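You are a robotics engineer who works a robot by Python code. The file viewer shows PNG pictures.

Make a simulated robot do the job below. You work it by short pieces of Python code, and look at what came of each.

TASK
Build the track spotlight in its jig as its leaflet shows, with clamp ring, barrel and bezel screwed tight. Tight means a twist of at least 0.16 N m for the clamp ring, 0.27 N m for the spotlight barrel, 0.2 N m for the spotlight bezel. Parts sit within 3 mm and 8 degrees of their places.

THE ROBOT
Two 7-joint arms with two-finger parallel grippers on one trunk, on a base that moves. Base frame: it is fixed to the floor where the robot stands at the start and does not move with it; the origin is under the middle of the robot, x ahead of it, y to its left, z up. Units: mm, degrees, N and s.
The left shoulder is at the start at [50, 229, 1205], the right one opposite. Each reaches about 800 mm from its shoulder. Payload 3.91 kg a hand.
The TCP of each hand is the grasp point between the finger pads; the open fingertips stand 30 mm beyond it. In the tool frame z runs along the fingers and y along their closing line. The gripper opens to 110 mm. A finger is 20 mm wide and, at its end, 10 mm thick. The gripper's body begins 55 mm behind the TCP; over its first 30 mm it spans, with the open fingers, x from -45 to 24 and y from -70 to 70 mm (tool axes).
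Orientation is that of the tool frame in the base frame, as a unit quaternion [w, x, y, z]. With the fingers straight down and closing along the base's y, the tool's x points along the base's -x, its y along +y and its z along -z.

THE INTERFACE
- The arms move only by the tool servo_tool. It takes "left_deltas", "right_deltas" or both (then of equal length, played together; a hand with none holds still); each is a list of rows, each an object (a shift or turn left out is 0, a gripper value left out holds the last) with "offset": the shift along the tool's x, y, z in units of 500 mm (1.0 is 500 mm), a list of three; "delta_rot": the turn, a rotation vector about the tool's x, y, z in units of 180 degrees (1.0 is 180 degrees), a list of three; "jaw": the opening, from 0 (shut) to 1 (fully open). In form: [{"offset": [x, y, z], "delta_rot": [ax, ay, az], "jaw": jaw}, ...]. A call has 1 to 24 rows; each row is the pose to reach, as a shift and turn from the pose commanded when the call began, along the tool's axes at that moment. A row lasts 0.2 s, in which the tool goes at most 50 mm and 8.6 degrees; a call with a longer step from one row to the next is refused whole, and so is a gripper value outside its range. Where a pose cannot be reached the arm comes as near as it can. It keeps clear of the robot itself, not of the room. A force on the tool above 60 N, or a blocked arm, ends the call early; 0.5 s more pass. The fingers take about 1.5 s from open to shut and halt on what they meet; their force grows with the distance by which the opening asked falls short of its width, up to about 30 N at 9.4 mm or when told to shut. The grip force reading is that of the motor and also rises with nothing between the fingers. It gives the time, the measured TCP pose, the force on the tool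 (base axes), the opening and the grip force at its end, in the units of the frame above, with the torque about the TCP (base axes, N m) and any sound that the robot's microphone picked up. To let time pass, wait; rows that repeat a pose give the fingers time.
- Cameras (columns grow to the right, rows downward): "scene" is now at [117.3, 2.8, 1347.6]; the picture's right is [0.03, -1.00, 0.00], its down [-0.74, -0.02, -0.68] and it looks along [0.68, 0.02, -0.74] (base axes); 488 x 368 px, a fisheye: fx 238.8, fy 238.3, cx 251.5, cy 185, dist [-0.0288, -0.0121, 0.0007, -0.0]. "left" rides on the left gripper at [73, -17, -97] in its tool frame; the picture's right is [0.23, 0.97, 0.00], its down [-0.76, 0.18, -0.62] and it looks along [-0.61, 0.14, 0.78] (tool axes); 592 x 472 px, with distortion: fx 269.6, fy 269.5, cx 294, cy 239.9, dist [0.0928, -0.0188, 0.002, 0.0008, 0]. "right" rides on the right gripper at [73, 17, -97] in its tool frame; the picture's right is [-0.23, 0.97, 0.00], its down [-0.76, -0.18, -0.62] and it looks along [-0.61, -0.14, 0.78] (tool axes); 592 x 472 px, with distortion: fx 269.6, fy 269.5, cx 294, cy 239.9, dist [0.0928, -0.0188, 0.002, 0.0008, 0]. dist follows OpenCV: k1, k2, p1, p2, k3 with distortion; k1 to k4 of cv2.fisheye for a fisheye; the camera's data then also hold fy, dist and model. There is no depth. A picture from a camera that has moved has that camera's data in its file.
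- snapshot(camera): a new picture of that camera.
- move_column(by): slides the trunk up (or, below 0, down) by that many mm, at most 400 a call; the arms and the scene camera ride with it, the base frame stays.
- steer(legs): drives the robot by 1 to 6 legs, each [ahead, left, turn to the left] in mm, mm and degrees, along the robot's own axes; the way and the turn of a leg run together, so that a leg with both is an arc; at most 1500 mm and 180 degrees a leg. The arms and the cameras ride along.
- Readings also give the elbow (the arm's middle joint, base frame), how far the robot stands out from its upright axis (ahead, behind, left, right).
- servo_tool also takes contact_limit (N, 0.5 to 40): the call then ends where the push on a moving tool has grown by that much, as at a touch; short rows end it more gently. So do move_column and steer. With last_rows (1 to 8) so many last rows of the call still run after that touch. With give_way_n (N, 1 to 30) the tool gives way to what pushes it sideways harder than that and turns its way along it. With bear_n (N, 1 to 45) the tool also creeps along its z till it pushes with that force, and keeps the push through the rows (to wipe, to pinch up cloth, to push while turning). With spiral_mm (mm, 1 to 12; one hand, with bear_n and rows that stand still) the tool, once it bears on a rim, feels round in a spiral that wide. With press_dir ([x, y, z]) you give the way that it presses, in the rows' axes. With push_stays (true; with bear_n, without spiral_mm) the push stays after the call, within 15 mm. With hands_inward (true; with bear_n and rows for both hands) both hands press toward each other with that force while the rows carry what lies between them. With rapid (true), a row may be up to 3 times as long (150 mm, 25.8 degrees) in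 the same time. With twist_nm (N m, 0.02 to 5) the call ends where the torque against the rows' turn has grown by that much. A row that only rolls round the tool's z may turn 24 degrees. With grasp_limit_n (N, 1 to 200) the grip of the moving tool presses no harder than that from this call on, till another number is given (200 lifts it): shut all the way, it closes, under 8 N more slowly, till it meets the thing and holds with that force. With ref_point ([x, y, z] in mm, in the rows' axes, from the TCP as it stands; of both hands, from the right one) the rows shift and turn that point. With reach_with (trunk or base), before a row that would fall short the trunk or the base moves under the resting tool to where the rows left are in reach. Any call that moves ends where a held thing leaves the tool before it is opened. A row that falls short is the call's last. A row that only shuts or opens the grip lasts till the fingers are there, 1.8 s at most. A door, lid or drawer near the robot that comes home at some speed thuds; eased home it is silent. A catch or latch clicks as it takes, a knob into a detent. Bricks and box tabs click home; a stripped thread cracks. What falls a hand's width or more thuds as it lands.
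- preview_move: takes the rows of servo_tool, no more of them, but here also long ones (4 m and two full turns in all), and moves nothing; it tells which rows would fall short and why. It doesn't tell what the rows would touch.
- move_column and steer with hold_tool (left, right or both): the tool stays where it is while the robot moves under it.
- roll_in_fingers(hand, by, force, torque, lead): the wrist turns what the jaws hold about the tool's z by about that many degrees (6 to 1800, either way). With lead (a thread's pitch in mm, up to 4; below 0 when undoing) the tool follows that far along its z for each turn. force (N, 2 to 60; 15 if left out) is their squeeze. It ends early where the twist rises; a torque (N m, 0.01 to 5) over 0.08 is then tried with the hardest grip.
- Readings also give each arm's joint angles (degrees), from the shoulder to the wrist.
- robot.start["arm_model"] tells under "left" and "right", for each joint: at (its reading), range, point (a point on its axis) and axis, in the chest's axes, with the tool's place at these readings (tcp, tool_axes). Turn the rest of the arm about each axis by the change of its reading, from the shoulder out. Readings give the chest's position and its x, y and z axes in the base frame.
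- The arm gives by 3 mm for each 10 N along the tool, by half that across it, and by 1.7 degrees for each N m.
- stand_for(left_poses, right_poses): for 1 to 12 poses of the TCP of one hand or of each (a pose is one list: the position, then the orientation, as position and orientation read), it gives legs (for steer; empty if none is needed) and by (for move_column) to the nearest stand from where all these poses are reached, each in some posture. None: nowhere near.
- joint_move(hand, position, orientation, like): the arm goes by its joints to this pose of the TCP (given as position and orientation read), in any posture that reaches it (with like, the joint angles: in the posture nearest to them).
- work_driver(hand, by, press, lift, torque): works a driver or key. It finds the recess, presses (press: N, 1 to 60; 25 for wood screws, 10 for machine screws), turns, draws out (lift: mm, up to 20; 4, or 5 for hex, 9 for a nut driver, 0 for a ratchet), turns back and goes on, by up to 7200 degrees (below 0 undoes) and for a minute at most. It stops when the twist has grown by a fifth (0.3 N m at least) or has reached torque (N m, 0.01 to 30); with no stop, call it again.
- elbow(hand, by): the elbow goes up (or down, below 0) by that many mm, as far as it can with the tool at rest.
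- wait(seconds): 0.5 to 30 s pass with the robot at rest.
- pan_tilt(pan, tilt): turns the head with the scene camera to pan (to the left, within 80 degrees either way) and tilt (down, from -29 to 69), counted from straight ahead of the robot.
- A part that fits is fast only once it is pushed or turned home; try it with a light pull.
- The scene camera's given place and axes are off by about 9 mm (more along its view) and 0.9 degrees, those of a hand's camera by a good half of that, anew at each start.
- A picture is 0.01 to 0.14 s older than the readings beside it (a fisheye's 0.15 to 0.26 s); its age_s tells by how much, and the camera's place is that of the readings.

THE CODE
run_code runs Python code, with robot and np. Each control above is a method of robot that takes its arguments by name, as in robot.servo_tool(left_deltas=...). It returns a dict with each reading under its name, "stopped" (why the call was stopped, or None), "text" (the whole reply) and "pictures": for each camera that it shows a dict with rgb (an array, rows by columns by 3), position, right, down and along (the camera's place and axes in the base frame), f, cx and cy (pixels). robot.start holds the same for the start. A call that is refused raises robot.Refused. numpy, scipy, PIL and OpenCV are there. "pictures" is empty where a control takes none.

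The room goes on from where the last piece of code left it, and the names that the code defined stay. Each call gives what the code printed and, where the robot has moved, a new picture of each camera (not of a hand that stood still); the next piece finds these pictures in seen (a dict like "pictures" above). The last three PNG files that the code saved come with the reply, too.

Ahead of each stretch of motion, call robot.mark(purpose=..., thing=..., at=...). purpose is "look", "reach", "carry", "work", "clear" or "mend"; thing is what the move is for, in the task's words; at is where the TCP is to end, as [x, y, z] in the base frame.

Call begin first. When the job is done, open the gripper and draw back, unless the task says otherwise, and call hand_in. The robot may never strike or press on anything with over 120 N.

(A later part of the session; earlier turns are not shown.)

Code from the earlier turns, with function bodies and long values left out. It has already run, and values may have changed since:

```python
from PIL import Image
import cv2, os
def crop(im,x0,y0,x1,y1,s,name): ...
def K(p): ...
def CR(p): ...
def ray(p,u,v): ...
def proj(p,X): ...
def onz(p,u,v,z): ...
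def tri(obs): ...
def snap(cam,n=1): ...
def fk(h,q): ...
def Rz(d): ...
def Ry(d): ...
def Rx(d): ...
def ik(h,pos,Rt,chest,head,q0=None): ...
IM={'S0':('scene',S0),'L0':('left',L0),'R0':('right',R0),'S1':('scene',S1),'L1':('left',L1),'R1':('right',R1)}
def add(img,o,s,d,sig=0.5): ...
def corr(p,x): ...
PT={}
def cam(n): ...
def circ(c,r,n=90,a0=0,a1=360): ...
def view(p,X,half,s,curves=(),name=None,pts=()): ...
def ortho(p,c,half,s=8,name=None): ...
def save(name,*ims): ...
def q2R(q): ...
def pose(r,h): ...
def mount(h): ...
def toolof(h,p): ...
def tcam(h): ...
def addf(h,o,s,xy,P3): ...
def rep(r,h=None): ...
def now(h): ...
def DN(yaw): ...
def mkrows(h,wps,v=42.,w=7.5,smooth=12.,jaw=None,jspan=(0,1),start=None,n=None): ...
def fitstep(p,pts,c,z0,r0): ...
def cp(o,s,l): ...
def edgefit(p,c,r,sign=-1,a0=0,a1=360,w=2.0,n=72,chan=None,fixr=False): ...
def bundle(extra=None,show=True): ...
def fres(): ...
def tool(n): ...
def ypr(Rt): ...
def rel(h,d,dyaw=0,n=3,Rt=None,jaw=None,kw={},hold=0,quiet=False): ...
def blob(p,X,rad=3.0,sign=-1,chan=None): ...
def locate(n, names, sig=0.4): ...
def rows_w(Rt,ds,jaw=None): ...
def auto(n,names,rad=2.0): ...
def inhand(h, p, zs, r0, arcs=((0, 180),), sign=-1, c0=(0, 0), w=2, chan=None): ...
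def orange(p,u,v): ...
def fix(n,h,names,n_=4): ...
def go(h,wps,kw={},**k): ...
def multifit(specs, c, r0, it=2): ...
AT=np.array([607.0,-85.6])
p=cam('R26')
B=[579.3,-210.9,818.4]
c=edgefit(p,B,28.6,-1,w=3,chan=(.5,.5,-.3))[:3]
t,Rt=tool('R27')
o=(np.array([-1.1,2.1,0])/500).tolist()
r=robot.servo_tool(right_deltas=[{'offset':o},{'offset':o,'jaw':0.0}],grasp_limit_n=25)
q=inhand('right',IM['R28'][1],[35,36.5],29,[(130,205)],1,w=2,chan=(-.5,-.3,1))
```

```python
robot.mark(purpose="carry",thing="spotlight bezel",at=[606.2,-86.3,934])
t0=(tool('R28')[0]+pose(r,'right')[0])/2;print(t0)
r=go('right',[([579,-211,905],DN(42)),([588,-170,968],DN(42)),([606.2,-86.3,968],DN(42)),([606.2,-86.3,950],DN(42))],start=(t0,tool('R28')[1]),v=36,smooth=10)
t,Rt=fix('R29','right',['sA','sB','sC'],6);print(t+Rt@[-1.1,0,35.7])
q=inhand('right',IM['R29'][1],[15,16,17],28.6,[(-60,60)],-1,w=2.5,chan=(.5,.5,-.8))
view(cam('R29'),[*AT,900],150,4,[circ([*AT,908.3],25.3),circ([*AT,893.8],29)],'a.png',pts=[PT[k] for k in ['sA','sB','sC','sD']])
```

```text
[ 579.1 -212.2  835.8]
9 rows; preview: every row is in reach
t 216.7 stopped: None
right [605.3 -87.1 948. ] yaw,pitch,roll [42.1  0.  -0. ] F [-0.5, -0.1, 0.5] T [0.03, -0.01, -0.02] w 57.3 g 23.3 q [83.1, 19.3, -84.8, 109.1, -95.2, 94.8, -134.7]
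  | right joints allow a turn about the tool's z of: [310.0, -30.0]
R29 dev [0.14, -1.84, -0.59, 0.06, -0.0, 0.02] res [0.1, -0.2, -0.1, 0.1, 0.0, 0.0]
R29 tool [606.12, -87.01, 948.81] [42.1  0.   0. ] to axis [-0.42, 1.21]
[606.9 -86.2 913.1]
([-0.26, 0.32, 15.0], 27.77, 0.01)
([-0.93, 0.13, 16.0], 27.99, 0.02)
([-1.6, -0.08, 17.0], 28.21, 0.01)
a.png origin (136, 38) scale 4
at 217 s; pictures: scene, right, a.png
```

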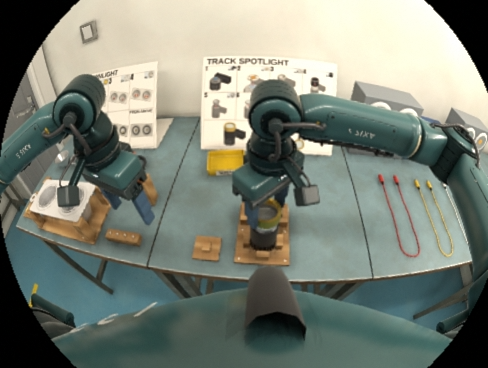

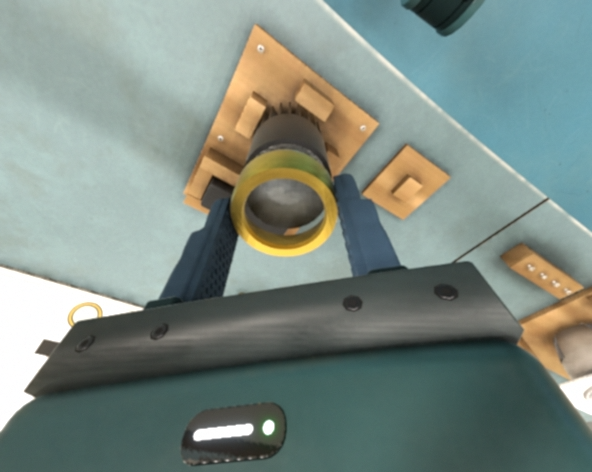

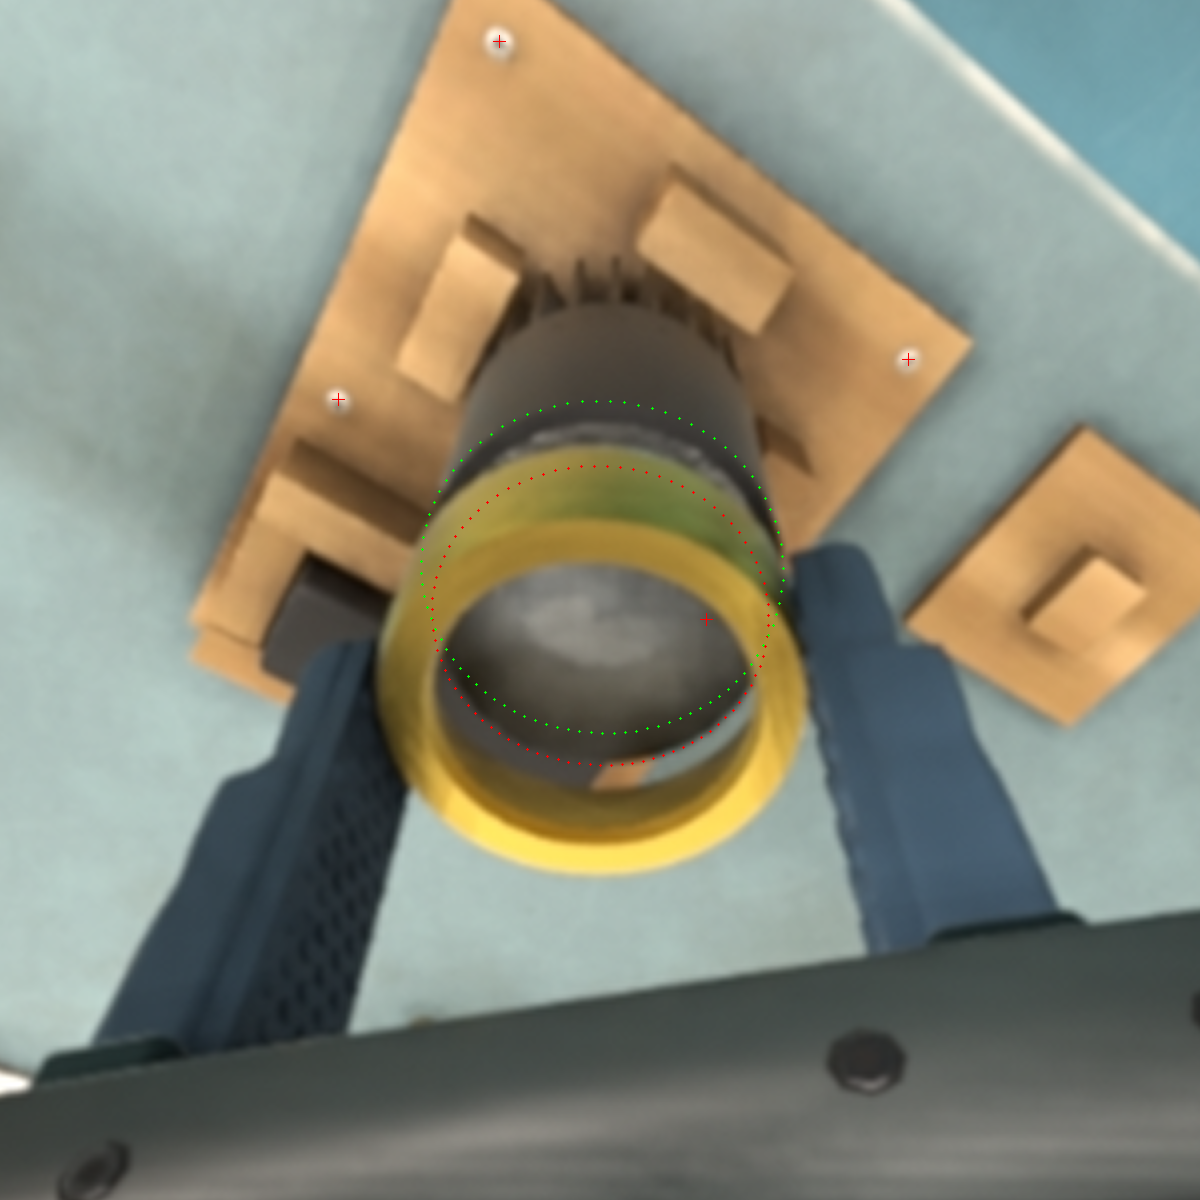

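```python
AT=np.array([606.8,-85.6])
r=rel('right',[-.1,.5,-2.8],n=1,Rt=Rt)
t,Rt=fix('R30','right',['sA','sB','sC'],6);print(t+Rt@[-1.1,0,35.7])
```

```text
t 217.2 stopped: None
right [606.2 -87.  948.1] yaw,pitch,roll [42.1  0.1 -0.1] F [-0.3, -0.3, -0.7] T [0.01, -0.02, -0.03] w 57.3 g 23.9 q [82.9, 19.3, -85.0, 109.0, -95.4, 94.7, -134.7]
  | right joints allow a turn about the tool's z of: [310.0, -30.0]
R30 dev [-0.9, -1.24, -0.63, 0.05, -0.05, 0.01] res [-0.0, -0.1, -0.1, 0.1, -0.0, -0.1]
R30 tool [606.35, -86.79, 946.49] [42.   0.1 -0.1] to axis [-0.65, 0.99]
[607.1 -86.1 910.8]
at 217 s; pictures: scene
```

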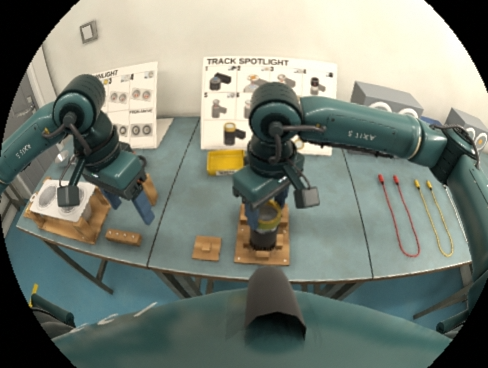

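```python
r=robot.servo_tool(right_deltas=rows_w(Rt,[(-.3,.4,-1.8*k) for k in range(1,11)]),contact_limit=4);rep(r,'right')
t,Rt=fix('R31','right',['sA','sB','sC'],6);print(t+Rt@[-1.1,0,35.7])
q=inhand('right',IM['R31'][1],[15,16,17],28.6,[(-60,60)],-1,w=2.5,chan=(.5,.5,-.8))
IM['L23']=('left',snap('left',6))
save('a.png',view(cam('R31'),[*AT,900],80,4.5,[circ([*AT,893.8],29)]),view(cam('L23'),[*AT,895],45,8))
```

```text
t 219.3 stopped: stopped in row 8 (right hand): the force on the tool changed by as much as was asked; the commanded pose now lies on the row's line, as far along as the tool got
right [605.2 -86.1 937.7] yaw,pitch,roll [42.1  0.1 -0.1] F [-0.3, -0.8, 0.6] T [-0.05, -0.02, -0.01] w 57.3 g 23.4 q [82.1, 19.0, -85.8, 108.8, -96.5, 94.0, -134.7]
  | right joints allow a turn about the tool's z of: [310.0, -30.0]
  | stopped in row 8 (right hand): the force on the tool changed by as much as was asked; the commanded pose now lies on the row's line, as far along as the tool got
R31 dev [-0.75, -0.3, -0.03, 0.02, -0.02, -0.03] res [-0.1, -0.0, -0.1, -0.1, 0.0, 0.1]
R31 tool [605.68, -85.43, 937.91] [42.   0.1 -0.1] to axis [0.02, -0.37]
[606.4 -84.7 902.2]
([-0.26, 0.31, 15.0], 27.74, 0.01)
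([-0.91, 0.13, 16.0], 27.99, 0.02)
([-1.63, -0.05, 17.0], 28.17, 0.02)
at 219 s; pictures: scene, right, a.png
```

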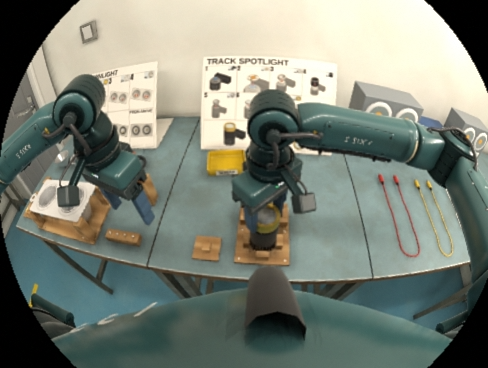

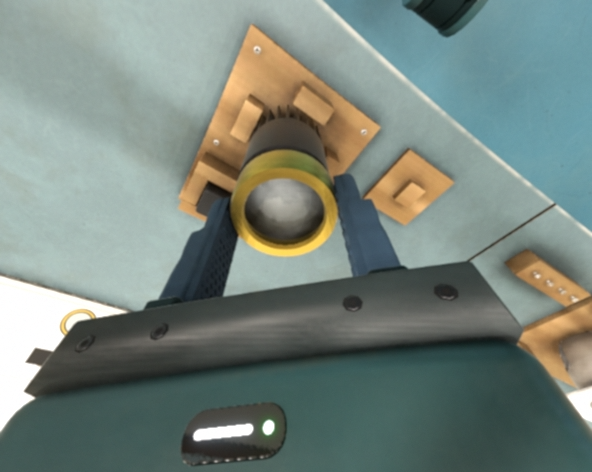

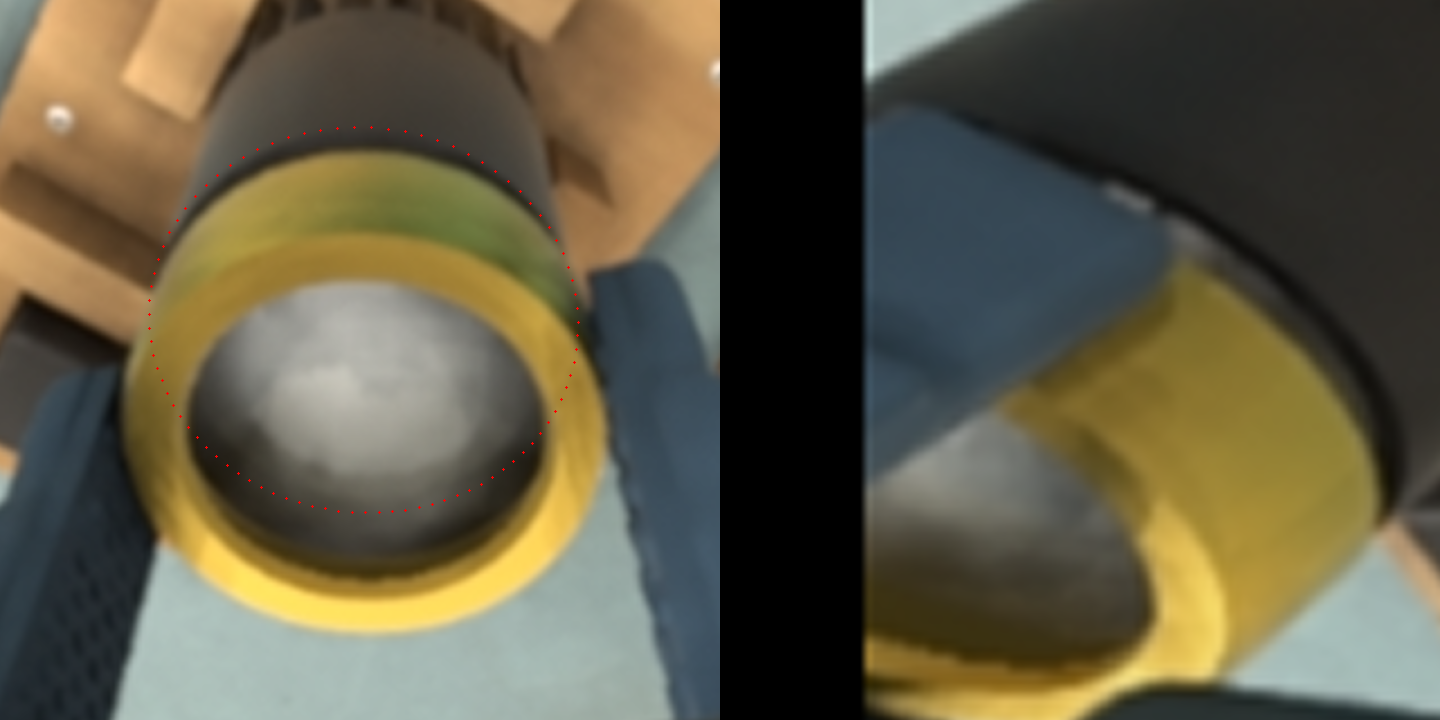

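```python
r=robot.servo_tool(right_deltas=rows_w(Rt,[(.4,-.8,0)]+[(.4,-.8,-1.5*k) for k in range(1,7)]),contact_limit=5);rep(r,'right')
t,Rt=fix('R32','right',['sA','sB','sC'],6);print(t+Rt@[-1.1,0,35.7])
q=inhand('right',IM['R32'][1],[15,16,17],28.6,[(-60,60)],-1,w=2.5,chan=(.5,.5,-.8))
IM['L24']=('left',snap('left',6))
save('a.png',view(cam('R32'),[*AT,900],80,4.5,[circ([*AT,893.8],29)]),view(cam('L24'),[*AT,895],45,8))
```

```text
t 220.9 stopped: stopped in row 6 (right hand): the force on the tool changed by as much as was asked; the commanded pose now lies on the row's line, as far along as the tool got
right [605.  -84.9 934. ] yaw,pitch,roll [42.1  0.1 -0.1] F [-0.8, -0.1, -0.3] T [-0.08, -0.05, 0.02] w 57.3 g 23.7 q [81.8, 19.1, -86.2, 108.9, -97.0, 93.7, -134.7]
  | right joints allow a turn about the tool's z of: [310.0, -30.0]
  | stopped in row 6 (right hand): the force on the tool changed by as much as was asked; the commanded pose now lies on the row's line, as far along as the tool got
R32 dev [0.2, -1.45, -1.02, 0.06, 0.0, 0.01] res [0.0, -0.1, 0.1, 0.0, -0.1, -0.0]
R32 tool [605.67, -86.08, 933.69] [42.   0.1 -0.2] to axis [0.03, 0.28]
[606.4 -85.5 898. ]
([-0.44, 0.29, 15.0], 27.63, 0.02)
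([-1.12, 0.11, 16.0], 27.83, 0.01)
([-1.71, -0.08, 17.0], 28.12, 0.02)
at 221 s; pictures: scene, right, a.png
```

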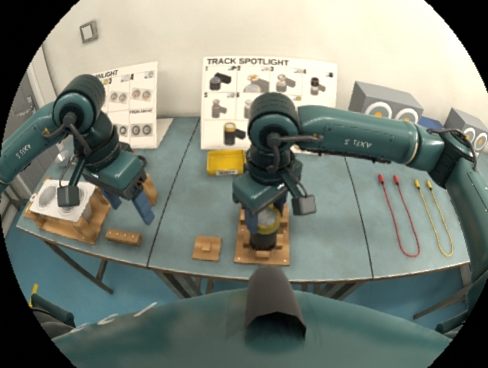

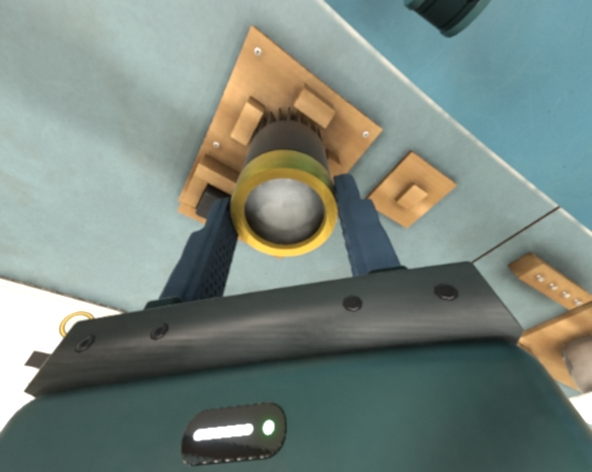

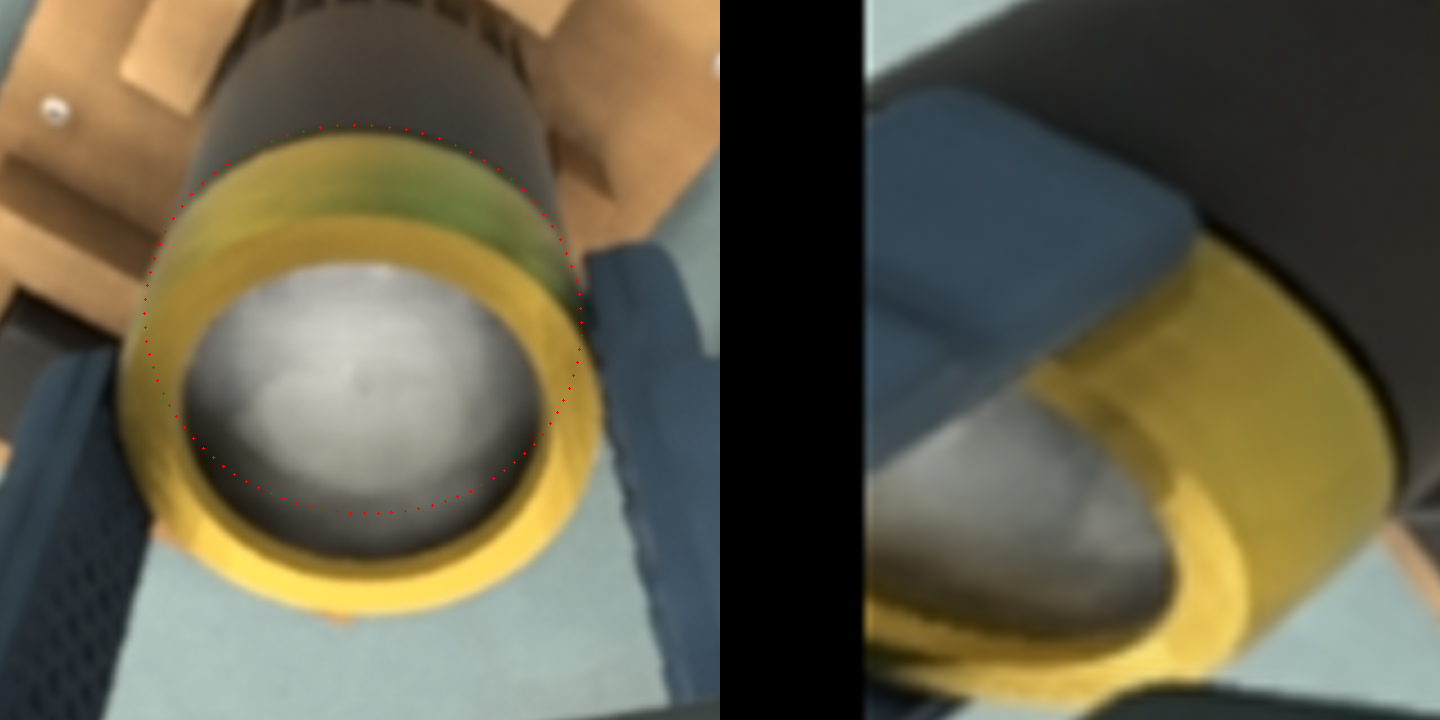

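```python
robot.mark(purpose="work",thing="spotlight bezel",at=[606.4,-85.5,930.5])
rows=[{'delta_rot':[0,0,a/180]} for a in [10]+list(range(30,271,20))+[285]]
print(robot.preview_move(right_deltas=rows)['text'])
try:
    r=robot.servo_tool(right_deltas=rows,bear_n=4,twist_nm=0.16,ref_point=[-1.1,0,0]);rep(r,'right')
    IM['R33']=('right',snap('right',4));p=cam('R33')
    view(p,[605,-85.5,870],170,3.5,[],'a.png',pts=[PT[k] for k in ['sA','sB','sC','sD']])
except robot.Refused as e: print('refused',e)
```

```text
every row is in reach
t 224.4 stopped: None
right [606.1 -85.5 932.2] yaw,pitch,roll [117.    0.    0.2] F [-1.2, -0.4, 1.9] T [0.01, 0.01, 0.06] w 57.3 g 23.6 q [66.8, 16.5, -70.7, 108.6, -108.0, 107.8, 146.6]
  | right joints allow a turn about the tool's z of: [20.0, -320.0]
a.png origin (119, 6) scale 3.5
at 224 s; pictures: scene, right, a.png
```

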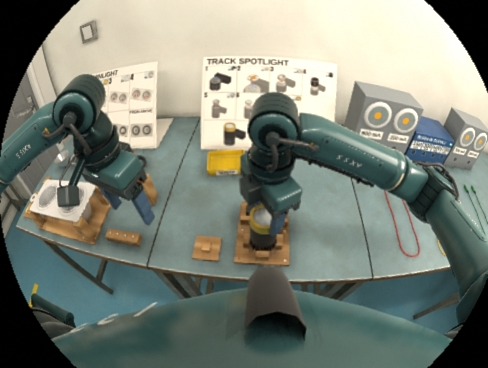

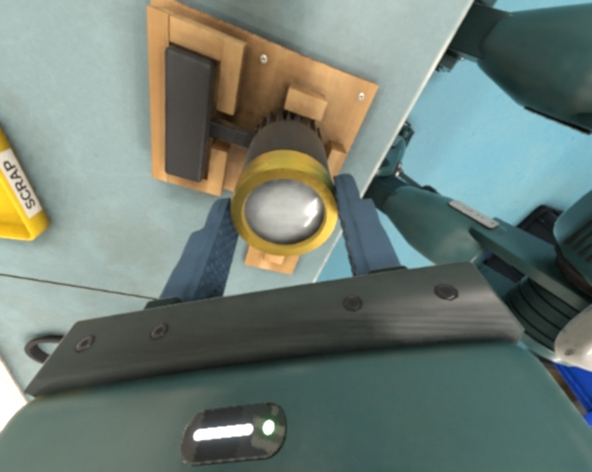

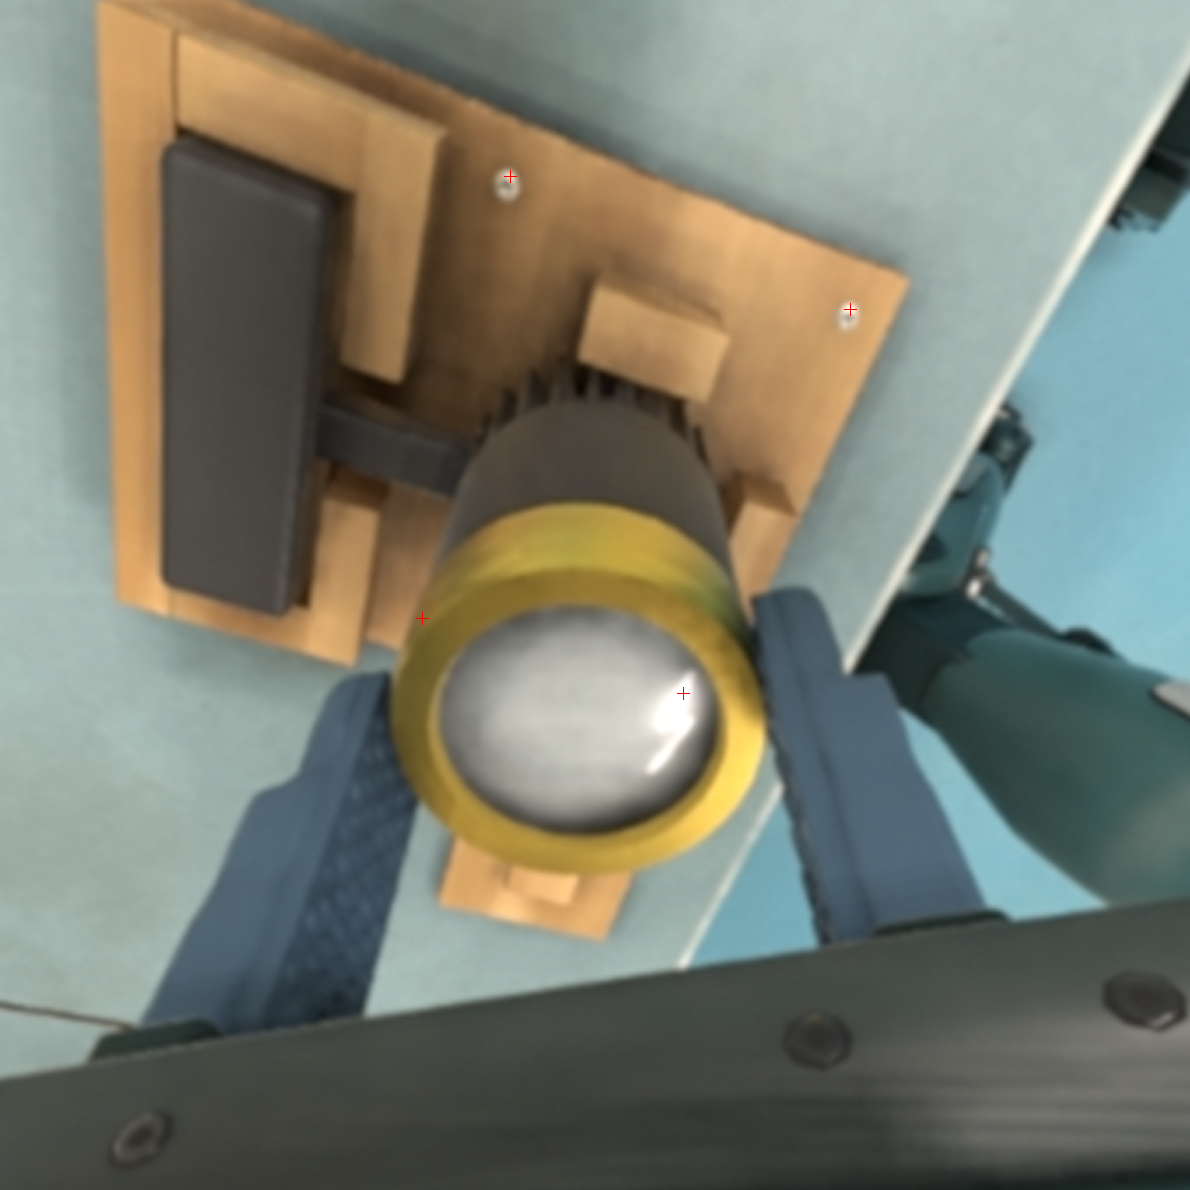

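```python
r=robot.roll_in_fingers(hand='right',by=1500,force=15,torque=0.28,lead=1.0);rep(r,'right')
IM['R34']=('right',snap('right',6));p=cam('R34');IM['L25']=('left',snap('left',6))
view(p,[605,-85.5,870],170,3.5,[],'a.png',pts=[PT[k] for k in ['sA','sB','sC','sD']])
view(cam('L25'),[*AT,895],45,8,[],'b.png')
```

```text
t 284.9 stopped: the twist at the wrist rose to the torque asked for
right [605.7 -84.  930.8] yaw,pitch,roll [-79.5   0.5  -0. ] F [0.3, -0.7, -0.9] T [0.01, 0.02, 0.02] w 72.4 g 0.1 q [79.9, 18.9, -84.8, 108.4, -98.2, 94.9, -13.7]
  | fingers rolled: 774.0
  | strokes: 7
  | stopped: the twist at the wrist rose to the torque asked for
a.png origin (115, 9) scale 3.5
b.png origin (-18, 170) scale 8
at 285 s; pictures: scene, right, a.png, b.png
```

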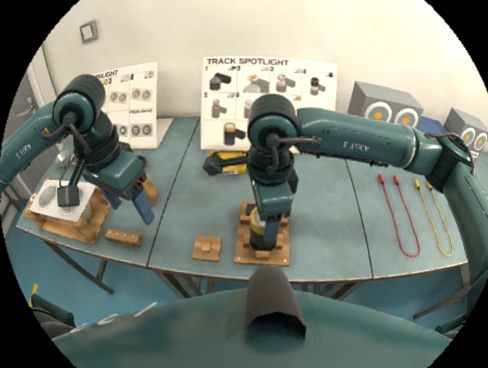

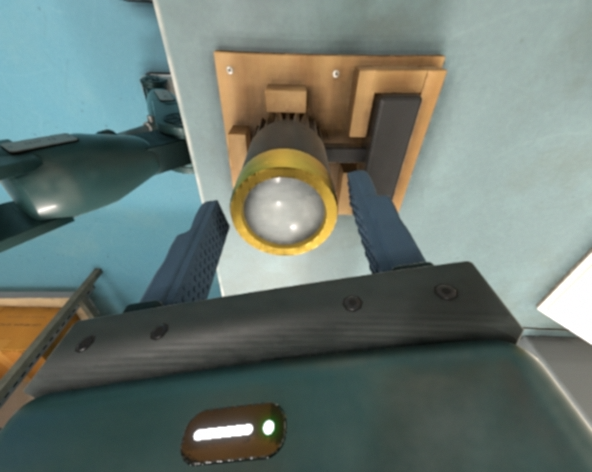

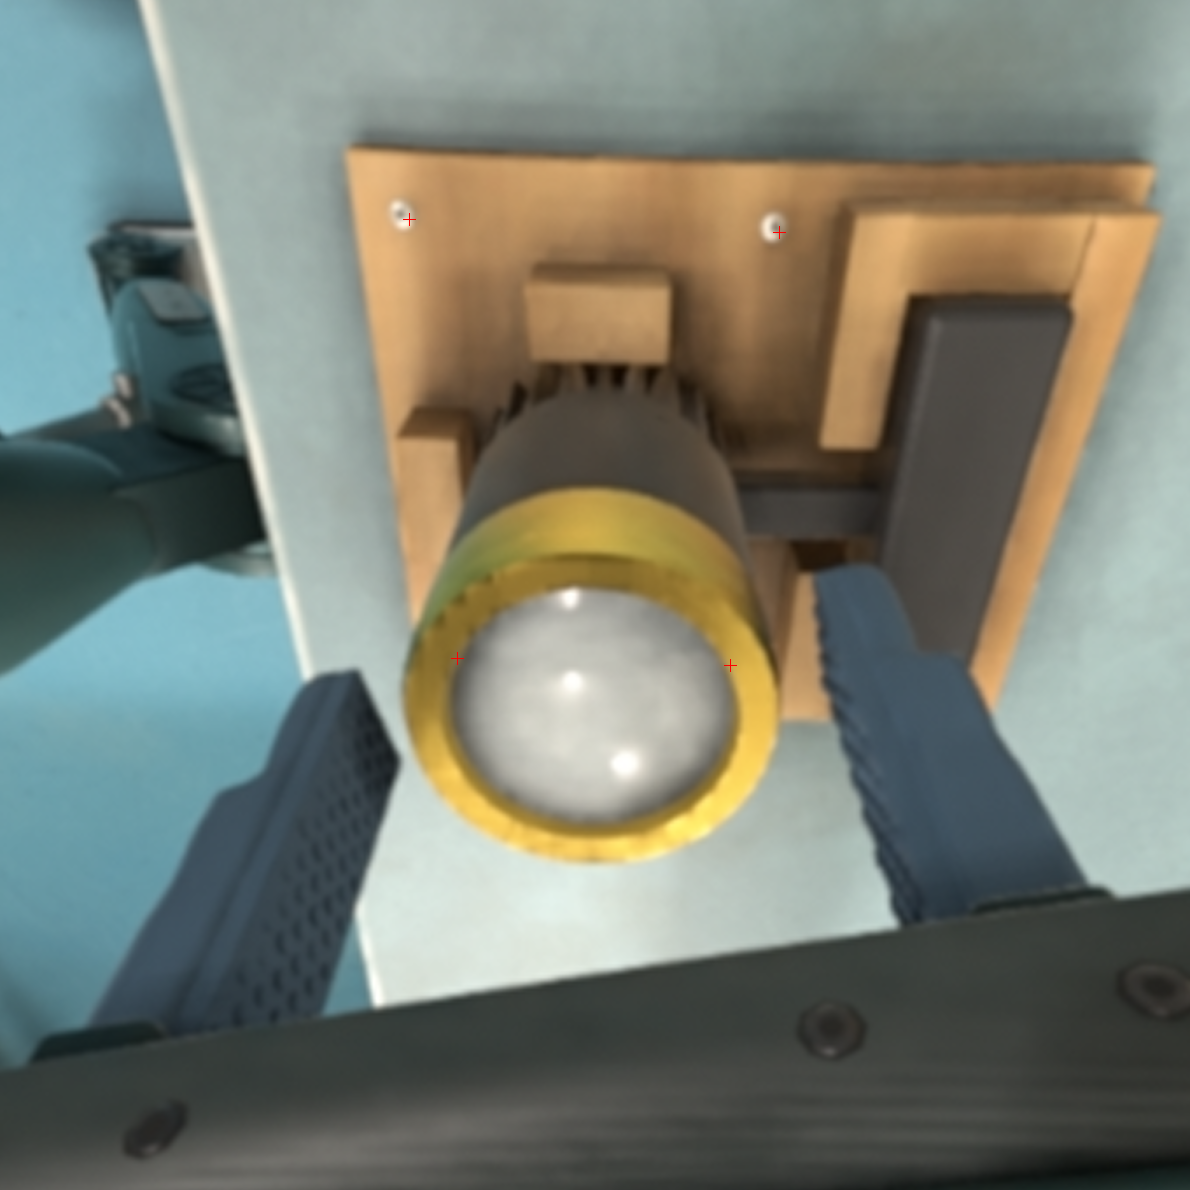

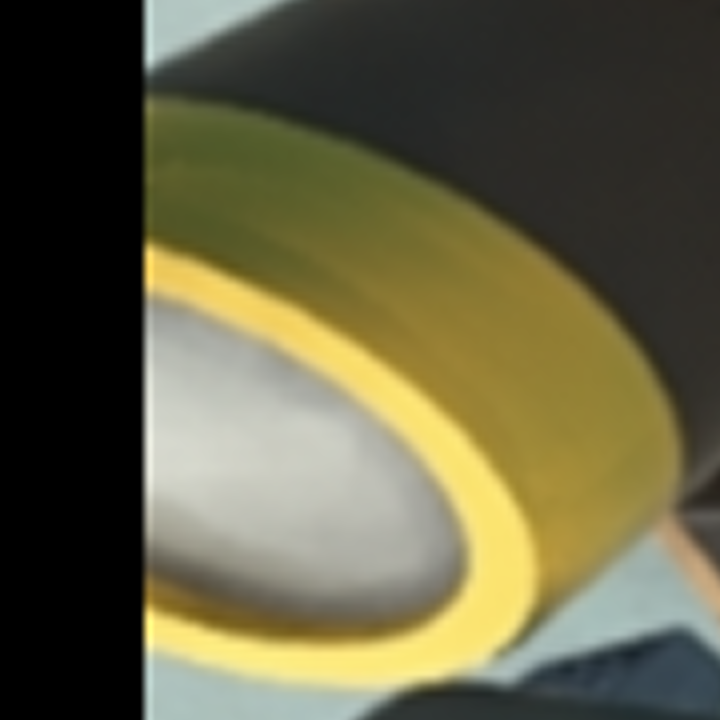

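```python
robot.mark(purpose="clear",thing="spotlight bezel",at=[590,-260,1020])
r=go('right',[([605.7,-85,985],DN(-75)),([590,-260,1020],DN(-35))],jaw=110,jspan=(.1,1),smooth=14)
IM['S6']=('scene',snap('scene',6));IM['R35']=('right',snap('right',4));IM['L26']=('left',snap('left',4))
crop(IM['S6'][1]['rgb'],170,130,360,280,6,'a.png')
A=IM['S2'][1]['rgb'];B=IM['S6'][1]['rgb']
Image.fromarray(cv2.resize(np.vstack([A[40:280],B[40:280]]),None,fx=2.5,fy=2.5,interpolation=cv2.INTER_CUBIC)).save('b.png')
print(edgefit(cam('R34'),[*AT,914.5],28.3,-1,a0=-160,a1=-20,w=3,chan=(.5,.5,-.8))[:3])
```

```text
8 rows; preview: every row is in reach
t 286.9 stopped: None
right [ 592.8 -260.1 1017.9] yaw,pitch,roll [-35.   -0.1   0.2] F [0.7, -0.3, -0.8] T [0.01, 0.03, -0.02] w 109.7 g 0.1 q [84.8, 51.7, -71.8, 124.1, -84.6, 103.2, -74.5]
  | right joints allow a turn about the tool's z of: [240.0, -90.0]
(array([605.4, -84.3, 914.5]), np.float64(28.03), 0.14)
at 287 s; pictures: scene, right, a.png, b.png
```

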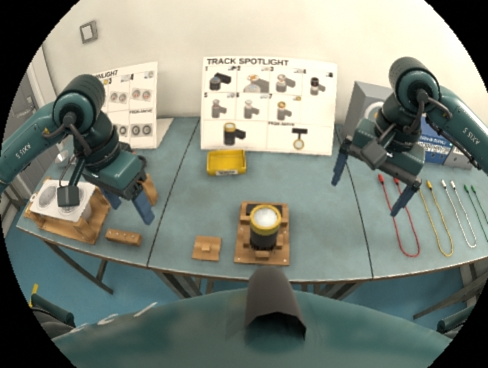

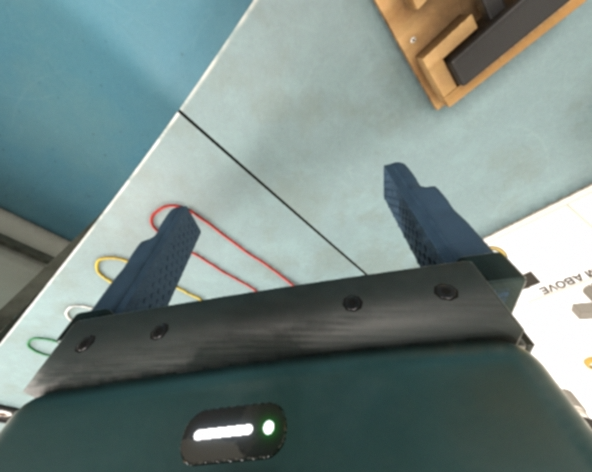

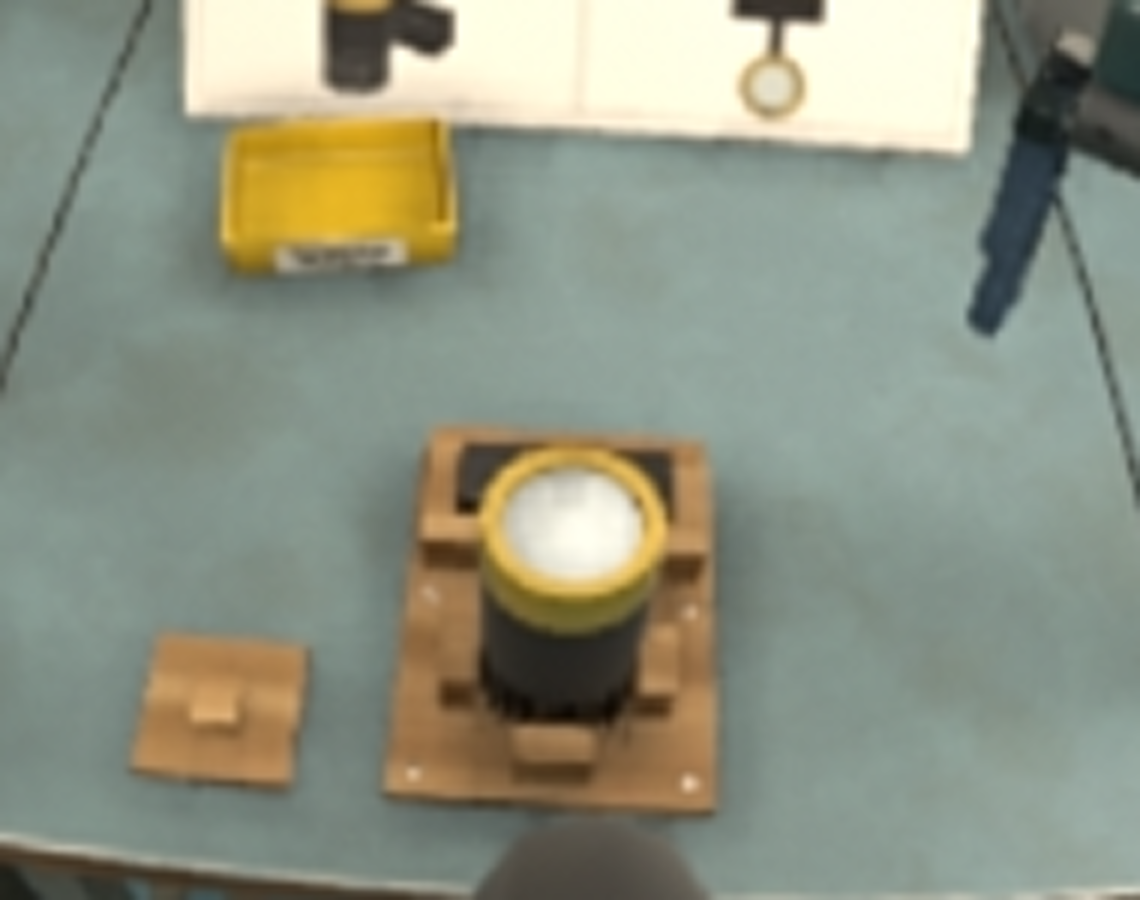

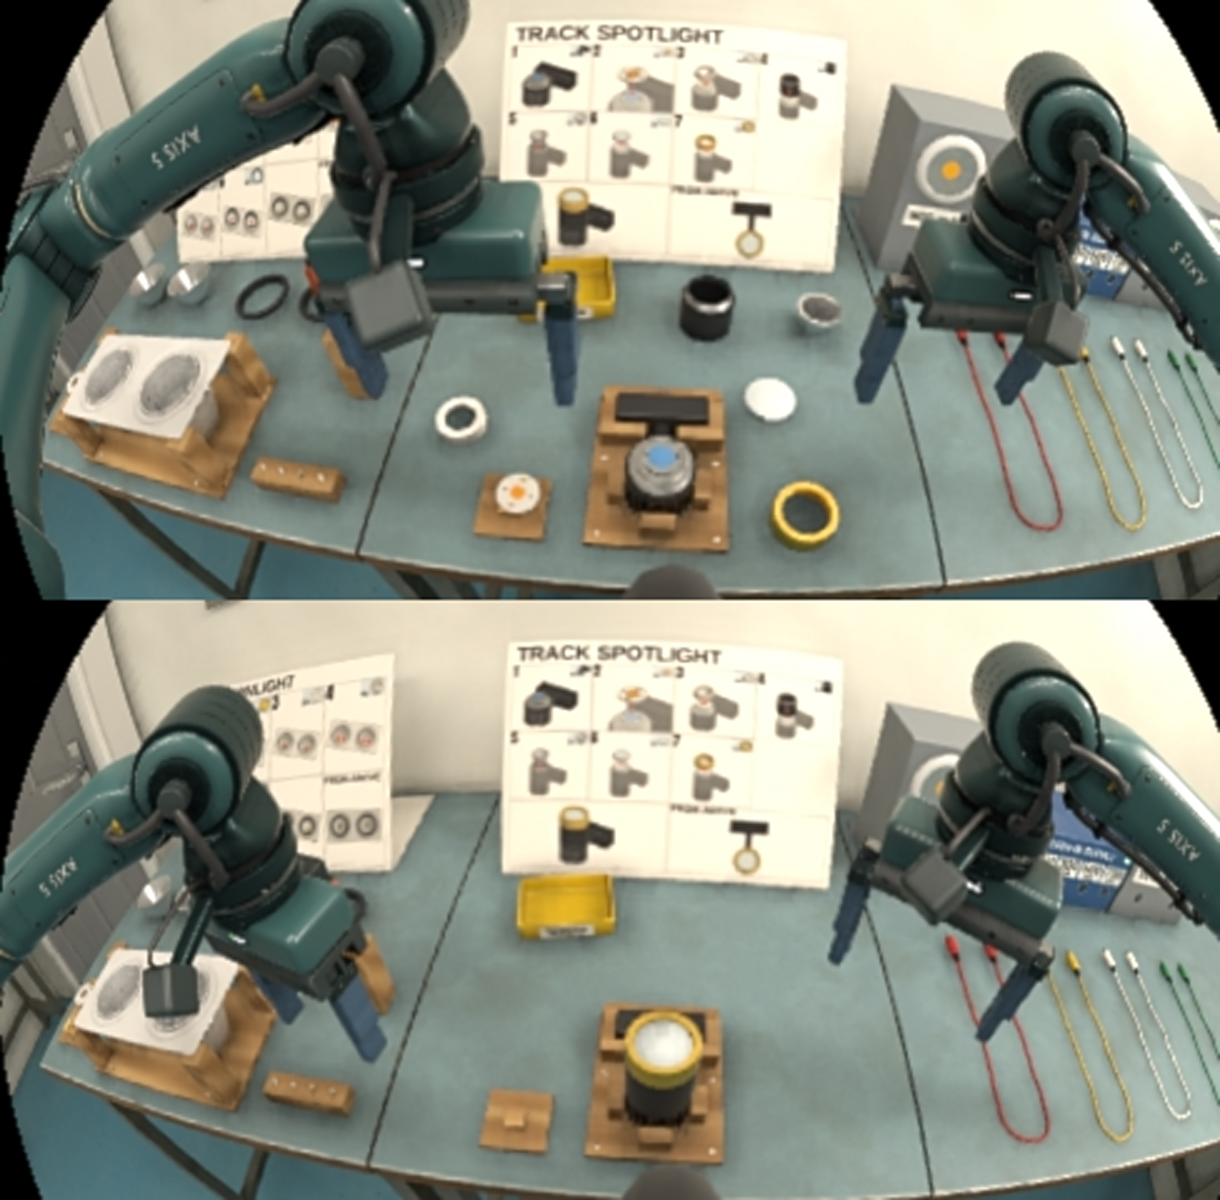

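Request:
hand_in()

```text
Handed in.
```

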